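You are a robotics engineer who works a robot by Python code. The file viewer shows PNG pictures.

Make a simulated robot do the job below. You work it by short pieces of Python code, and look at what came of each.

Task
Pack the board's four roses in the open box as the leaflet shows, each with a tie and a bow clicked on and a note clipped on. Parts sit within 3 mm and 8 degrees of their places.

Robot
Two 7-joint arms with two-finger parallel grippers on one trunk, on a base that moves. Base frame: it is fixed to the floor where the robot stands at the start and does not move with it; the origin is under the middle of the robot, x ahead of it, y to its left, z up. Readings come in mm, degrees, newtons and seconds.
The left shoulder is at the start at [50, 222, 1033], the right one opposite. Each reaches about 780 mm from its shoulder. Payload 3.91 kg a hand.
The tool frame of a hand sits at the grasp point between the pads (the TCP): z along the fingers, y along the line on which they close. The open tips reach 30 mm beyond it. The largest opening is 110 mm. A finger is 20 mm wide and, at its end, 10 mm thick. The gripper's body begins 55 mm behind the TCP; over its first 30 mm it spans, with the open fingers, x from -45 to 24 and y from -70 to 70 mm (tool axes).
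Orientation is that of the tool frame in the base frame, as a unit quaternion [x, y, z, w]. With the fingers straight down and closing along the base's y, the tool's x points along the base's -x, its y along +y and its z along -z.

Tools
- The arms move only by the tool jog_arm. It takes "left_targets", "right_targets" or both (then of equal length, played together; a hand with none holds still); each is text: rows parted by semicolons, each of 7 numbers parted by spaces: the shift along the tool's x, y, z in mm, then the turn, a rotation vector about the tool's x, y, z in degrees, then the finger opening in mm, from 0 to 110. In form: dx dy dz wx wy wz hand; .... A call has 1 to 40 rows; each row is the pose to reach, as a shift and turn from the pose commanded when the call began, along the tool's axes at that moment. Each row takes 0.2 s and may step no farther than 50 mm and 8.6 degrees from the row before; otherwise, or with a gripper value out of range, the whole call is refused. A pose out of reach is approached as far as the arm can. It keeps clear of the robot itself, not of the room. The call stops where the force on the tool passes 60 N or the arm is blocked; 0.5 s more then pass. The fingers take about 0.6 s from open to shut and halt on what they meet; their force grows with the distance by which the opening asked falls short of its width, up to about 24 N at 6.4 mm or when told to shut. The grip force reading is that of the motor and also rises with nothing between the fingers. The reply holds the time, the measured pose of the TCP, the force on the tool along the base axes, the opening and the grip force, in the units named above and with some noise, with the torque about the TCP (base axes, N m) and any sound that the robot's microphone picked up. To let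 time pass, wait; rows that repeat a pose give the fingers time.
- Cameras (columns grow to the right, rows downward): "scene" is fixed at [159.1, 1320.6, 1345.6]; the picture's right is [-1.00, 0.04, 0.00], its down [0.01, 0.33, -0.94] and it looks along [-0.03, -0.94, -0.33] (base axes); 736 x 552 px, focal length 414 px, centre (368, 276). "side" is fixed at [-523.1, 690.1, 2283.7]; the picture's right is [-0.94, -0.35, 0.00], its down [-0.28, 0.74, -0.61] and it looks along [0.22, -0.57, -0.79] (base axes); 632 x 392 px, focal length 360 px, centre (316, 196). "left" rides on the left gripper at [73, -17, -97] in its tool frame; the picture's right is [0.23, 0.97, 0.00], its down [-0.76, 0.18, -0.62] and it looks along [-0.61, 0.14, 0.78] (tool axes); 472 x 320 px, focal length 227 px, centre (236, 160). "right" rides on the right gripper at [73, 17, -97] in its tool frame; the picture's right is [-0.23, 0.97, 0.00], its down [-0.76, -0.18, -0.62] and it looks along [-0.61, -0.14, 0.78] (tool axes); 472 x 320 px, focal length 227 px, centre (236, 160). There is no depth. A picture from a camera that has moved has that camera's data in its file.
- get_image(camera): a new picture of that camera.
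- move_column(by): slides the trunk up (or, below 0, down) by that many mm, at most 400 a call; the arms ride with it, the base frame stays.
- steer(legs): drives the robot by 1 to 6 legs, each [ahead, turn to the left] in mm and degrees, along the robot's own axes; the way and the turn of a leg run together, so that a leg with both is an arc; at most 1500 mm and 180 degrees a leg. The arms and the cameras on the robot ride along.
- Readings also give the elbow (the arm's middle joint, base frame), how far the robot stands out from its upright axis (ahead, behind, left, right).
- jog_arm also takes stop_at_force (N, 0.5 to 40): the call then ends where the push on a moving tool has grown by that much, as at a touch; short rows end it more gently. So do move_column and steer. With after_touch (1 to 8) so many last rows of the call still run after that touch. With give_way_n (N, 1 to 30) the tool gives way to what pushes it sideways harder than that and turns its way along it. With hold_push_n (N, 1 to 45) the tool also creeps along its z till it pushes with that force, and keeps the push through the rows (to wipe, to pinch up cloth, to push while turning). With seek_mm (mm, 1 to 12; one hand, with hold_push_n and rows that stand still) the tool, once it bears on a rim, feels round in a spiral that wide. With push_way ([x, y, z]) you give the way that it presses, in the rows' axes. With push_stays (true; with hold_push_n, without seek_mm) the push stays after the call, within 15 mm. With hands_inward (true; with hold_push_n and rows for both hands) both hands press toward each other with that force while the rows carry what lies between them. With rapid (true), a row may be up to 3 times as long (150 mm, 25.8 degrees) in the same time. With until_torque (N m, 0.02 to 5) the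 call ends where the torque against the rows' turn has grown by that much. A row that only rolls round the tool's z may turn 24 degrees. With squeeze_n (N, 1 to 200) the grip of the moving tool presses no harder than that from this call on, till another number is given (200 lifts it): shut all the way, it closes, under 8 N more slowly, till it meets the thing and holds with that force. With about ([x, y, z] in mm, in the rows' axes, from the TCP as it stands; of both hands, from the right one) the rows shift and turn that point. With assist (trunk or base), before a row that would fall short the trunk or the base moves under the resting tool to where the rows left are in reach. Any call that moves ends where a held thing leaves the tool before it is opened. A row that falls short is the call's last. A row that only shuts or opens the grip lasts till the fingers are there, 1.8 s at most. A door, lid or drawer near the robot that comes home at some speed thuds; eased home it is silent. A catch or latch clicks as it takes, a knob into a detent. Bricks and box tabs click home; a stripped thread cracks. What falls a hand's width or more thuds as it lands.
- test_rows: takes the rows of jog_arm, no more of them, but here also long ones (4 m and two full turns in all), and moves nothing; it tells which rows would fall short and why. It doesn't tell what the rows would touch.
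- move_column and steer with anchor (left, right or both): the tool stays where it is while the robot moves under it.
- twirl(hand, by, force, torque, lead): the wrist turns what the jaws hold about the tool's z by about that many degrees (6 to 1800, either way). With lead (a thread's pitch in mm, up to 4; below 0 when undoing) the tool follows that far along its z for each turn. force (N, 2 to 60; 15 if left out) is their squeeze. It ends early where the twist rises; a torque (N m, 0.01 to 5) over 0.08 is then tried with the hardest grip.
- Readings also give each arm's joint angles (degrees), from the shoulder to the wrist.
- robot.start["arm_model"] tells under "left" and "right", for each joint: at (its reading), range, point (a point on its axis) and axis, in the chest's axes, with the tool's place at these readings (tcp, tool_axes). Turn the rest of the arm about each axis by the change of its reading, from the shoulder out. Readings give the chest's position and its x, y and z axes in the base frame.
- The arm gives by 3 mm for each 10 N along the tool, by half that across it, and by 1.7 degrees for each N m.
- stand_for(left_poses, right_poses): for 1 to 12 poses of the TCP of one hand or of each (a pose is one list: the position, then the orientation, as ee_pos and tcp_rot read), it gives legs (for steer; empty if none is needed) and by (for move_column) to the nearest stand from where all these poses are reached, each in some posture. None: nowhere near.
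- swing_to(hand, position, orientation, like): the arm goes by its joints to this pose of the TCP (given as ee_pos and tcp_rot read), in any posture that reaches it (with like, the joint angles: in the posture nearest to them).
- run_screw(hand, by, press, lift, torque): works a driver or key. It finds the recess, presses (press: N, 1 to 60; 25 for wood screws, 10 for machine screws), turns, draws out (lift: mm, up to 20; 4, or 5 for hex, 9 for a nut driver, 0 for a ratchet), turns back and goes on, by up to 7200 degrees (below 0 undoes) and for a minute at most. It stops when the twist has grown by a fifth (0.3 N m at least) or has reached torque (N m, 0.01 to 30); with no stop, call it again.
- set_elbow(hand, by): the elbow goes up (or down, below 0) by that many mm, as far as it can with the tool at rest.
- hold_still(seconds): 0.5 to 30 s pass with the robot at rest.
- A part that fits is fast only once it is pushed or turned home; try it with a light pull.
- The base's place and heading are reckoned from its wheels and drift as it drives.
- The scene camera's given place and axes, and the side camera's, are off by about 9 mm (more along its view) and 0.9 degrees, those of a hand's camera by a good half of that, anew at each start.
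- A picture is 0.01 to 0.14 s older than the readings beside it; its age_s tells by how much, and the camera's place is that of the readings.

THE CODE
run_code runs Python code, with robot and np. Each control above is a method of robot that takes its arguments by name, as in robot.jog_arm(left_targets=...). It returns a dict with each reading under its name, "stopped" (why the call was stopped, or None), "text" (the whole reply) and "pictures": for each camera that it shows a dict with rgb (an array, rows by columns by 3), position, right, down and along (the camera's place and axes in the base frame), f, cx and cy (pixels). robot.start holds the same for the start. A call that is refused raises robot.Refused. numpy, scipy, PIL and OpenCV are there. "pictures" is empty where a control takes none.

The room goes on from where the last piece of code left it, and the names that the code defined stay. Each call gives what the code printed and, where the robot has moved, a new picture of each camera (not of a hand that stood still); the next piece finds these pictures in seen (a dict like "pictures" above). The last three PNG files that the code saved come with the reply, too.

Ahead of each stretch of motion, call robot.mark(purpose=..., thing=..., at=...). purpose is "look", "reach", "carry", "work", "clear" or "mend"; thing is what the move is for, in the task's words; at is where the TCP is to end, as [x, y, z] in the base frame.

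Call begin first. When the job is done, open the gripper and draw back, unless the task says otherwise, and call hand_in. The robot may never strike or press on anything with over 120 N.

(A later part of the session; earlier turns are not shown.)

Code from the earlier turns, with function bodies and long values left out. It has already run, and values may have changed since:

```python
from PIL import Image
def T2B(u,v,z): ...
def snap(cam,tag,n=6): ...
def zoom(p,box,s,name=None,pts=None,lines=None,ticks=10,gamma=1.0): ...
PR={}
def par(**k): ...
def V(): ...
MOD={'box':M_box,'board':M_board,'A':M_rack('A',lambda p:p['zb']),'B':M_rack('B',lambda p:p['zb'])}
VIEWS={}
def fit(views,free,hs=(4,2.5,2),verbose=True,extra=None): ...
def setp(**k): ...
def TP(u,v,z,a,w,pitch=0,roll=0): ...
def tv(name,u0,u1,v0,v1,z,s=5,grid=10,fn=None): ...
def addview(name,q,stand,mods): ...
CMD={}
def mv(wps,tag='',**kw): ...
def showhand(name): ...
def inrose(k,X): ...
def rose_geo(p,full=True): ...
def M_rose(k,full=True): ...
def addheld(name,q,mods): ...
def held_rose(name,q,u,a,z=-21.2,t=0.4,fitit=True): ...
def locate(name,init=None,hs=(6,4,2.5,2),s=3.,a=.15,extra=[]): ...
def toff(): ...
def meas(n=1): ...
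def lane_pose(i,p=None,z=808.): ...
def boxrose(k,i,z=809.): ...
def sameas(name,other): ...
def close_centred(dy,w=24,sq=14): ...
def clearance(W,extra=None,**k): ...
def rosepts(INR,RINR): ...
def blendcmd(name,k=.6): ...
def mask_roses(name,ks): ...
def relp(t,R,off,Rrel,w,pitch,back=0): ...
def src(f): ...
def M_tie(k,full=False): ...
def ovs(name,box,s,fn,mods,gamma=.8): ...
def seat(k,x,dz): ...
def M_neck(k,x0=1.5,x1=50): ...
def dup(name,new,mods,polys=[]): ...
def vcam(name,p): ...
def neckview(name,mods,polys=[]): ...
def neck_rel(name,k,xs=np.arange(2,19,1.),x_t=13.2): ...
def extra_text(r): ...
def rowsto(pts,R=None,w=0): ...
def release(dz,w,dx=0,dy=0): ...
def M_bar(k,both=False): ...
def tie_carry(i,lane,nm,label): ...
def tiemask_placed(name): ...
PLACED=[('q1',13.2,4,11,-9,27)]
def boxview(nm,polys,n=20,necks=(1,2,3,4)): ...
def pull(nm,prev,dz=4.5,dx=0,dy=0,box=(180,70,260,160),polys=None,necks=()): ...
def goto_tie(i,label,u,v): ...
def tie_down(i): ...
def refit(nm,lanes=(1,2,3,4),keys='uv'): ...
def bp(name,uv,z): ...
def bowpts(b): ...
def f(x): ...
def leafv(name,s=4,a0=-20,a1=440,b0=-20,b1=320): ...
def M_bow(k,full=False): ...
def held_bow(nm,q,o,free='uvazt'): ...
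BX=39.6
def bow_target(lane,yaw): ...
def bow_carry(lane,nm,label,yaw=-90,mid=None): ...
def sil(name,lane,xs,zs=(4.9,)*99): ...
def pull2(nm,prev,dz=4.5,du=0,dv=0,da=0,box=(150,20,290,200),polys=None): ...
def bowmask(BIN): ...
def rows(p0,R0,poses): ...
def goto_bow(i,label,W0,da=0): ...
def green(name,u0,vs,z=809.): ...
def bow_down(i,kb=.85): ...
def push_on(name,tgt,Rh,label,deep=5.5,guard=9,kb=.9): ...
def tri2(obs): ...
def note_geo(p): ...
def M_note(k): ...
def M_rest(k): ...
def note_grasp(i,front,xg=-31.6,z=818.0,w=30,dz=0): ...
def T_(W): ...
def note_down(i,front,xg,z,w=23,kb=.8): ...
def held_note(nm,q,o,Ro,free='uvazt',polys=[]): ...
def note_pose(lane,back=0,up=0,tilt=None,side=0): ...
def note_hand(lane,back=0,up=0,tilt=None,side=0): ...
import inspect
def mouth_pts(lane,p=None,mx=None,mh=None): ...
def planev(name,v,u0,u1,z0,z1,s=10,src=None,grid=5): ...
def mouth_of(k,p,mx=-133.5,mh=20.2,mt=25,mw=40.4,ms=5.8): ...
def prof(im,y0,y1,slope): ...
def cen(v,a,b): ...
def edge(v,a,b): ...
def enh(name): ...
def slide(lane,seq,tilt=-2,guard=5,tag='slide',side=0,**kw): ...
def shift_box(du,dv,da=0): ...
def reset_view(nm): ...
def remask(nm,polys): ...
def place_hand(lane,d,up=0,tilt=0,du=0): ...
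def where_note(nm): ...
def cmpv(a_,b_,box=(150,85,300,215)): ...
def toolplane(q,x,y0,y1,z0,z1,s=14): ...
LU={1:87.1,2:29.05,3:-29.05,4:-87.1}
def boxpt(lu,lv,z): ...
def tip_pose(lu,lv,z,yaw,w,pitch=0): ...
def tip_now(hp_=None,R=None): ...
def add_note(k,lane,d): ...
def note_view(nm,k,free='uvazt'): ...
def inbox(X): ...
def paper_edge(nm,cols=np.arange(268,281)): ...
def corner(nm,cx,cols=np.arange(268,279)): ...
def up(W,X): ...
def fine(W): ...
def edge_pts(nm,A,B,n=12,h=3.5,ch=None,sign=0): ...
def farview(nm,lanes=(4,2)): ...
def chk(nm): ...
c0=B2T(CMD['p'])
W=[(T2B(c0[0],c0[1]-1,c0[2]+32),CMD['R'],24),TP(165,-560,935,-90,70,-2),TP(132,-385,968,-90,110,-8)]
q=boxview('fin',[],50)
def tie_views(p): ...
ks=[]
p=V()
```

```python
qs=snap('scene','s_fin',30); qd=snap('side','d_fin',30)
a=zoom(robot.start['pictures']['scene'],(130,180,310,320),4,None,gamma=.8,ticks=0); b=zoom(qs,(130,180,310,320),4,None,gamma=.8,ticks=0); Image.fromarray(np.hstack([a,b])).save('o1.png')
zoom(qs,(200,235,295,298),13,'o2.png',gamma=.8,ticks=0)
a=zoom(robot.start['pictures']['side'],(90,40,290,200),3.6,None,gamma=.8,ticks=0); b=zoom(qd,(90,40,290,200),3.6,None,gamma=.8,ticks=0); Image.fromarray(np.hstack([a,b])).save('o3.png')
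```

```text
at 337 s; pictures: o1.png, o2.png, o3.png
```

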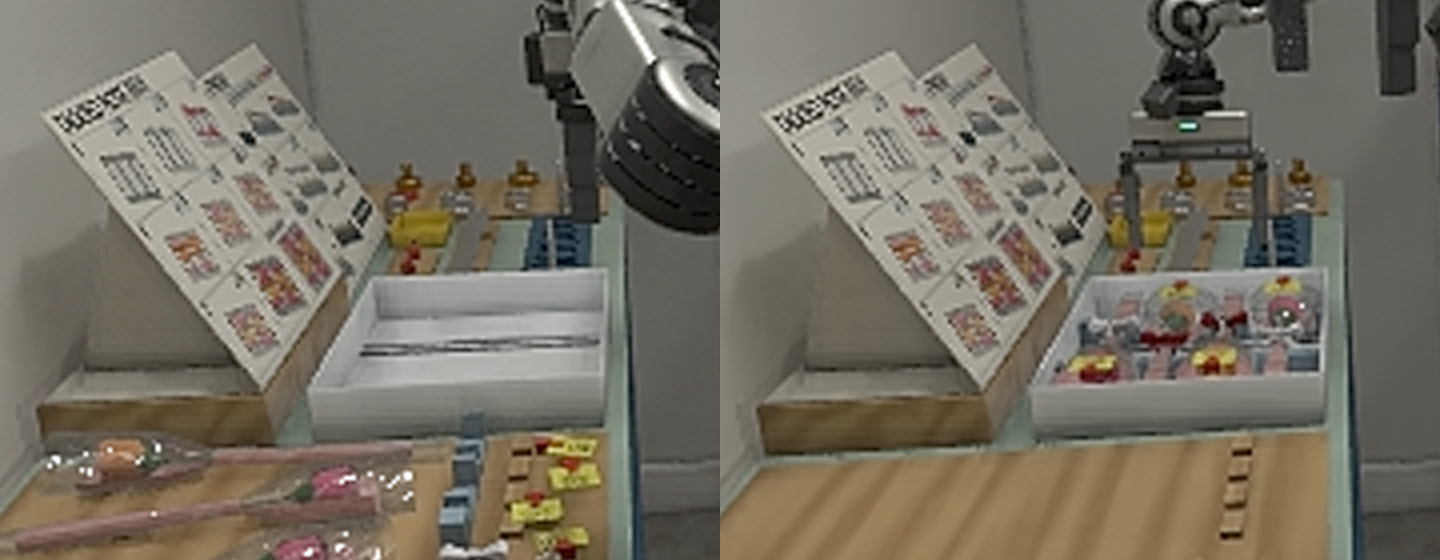

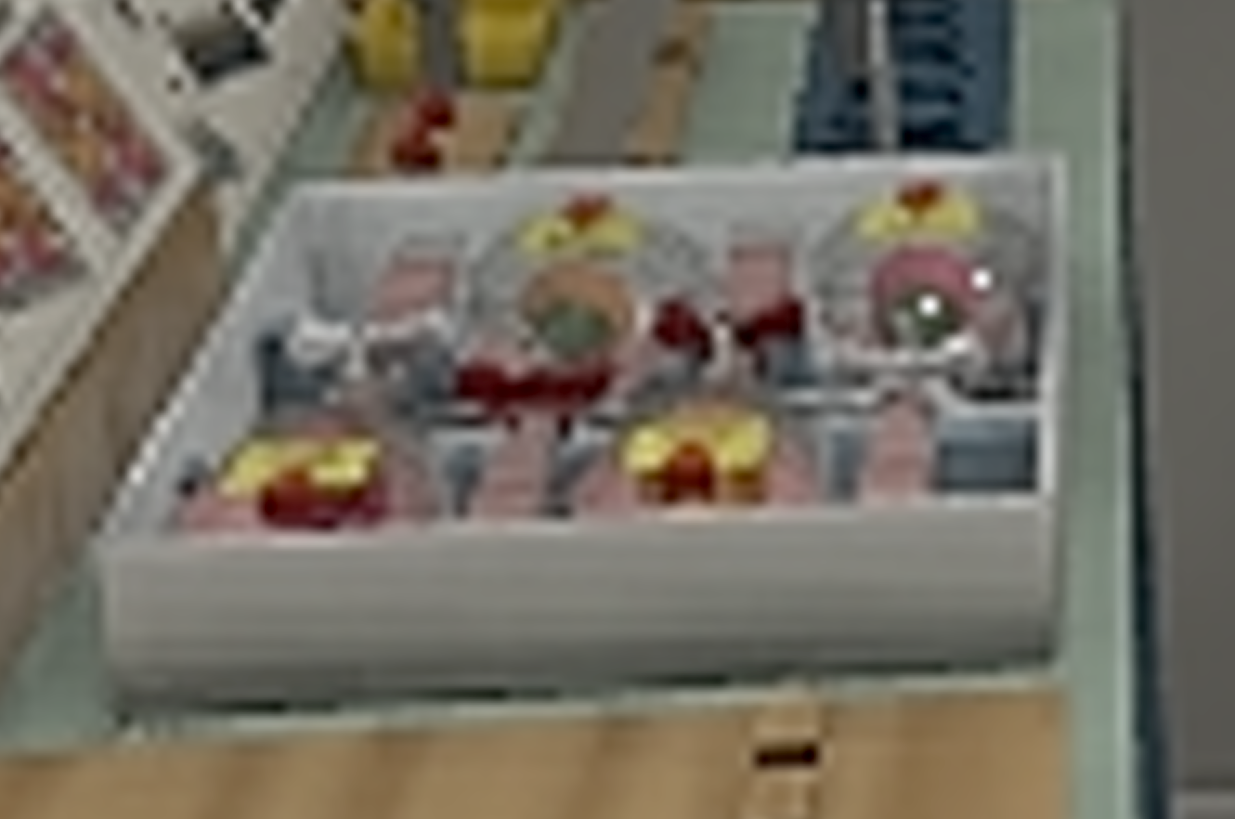

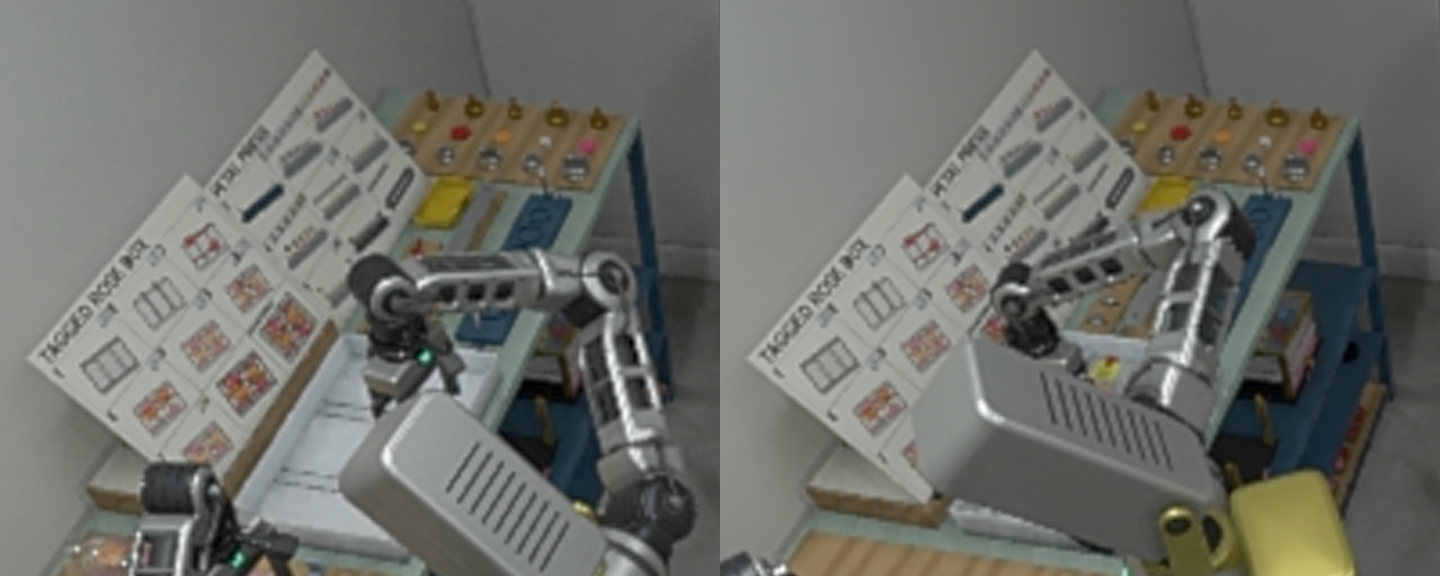

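Request:
hand_in()

```text
Handed in.
```

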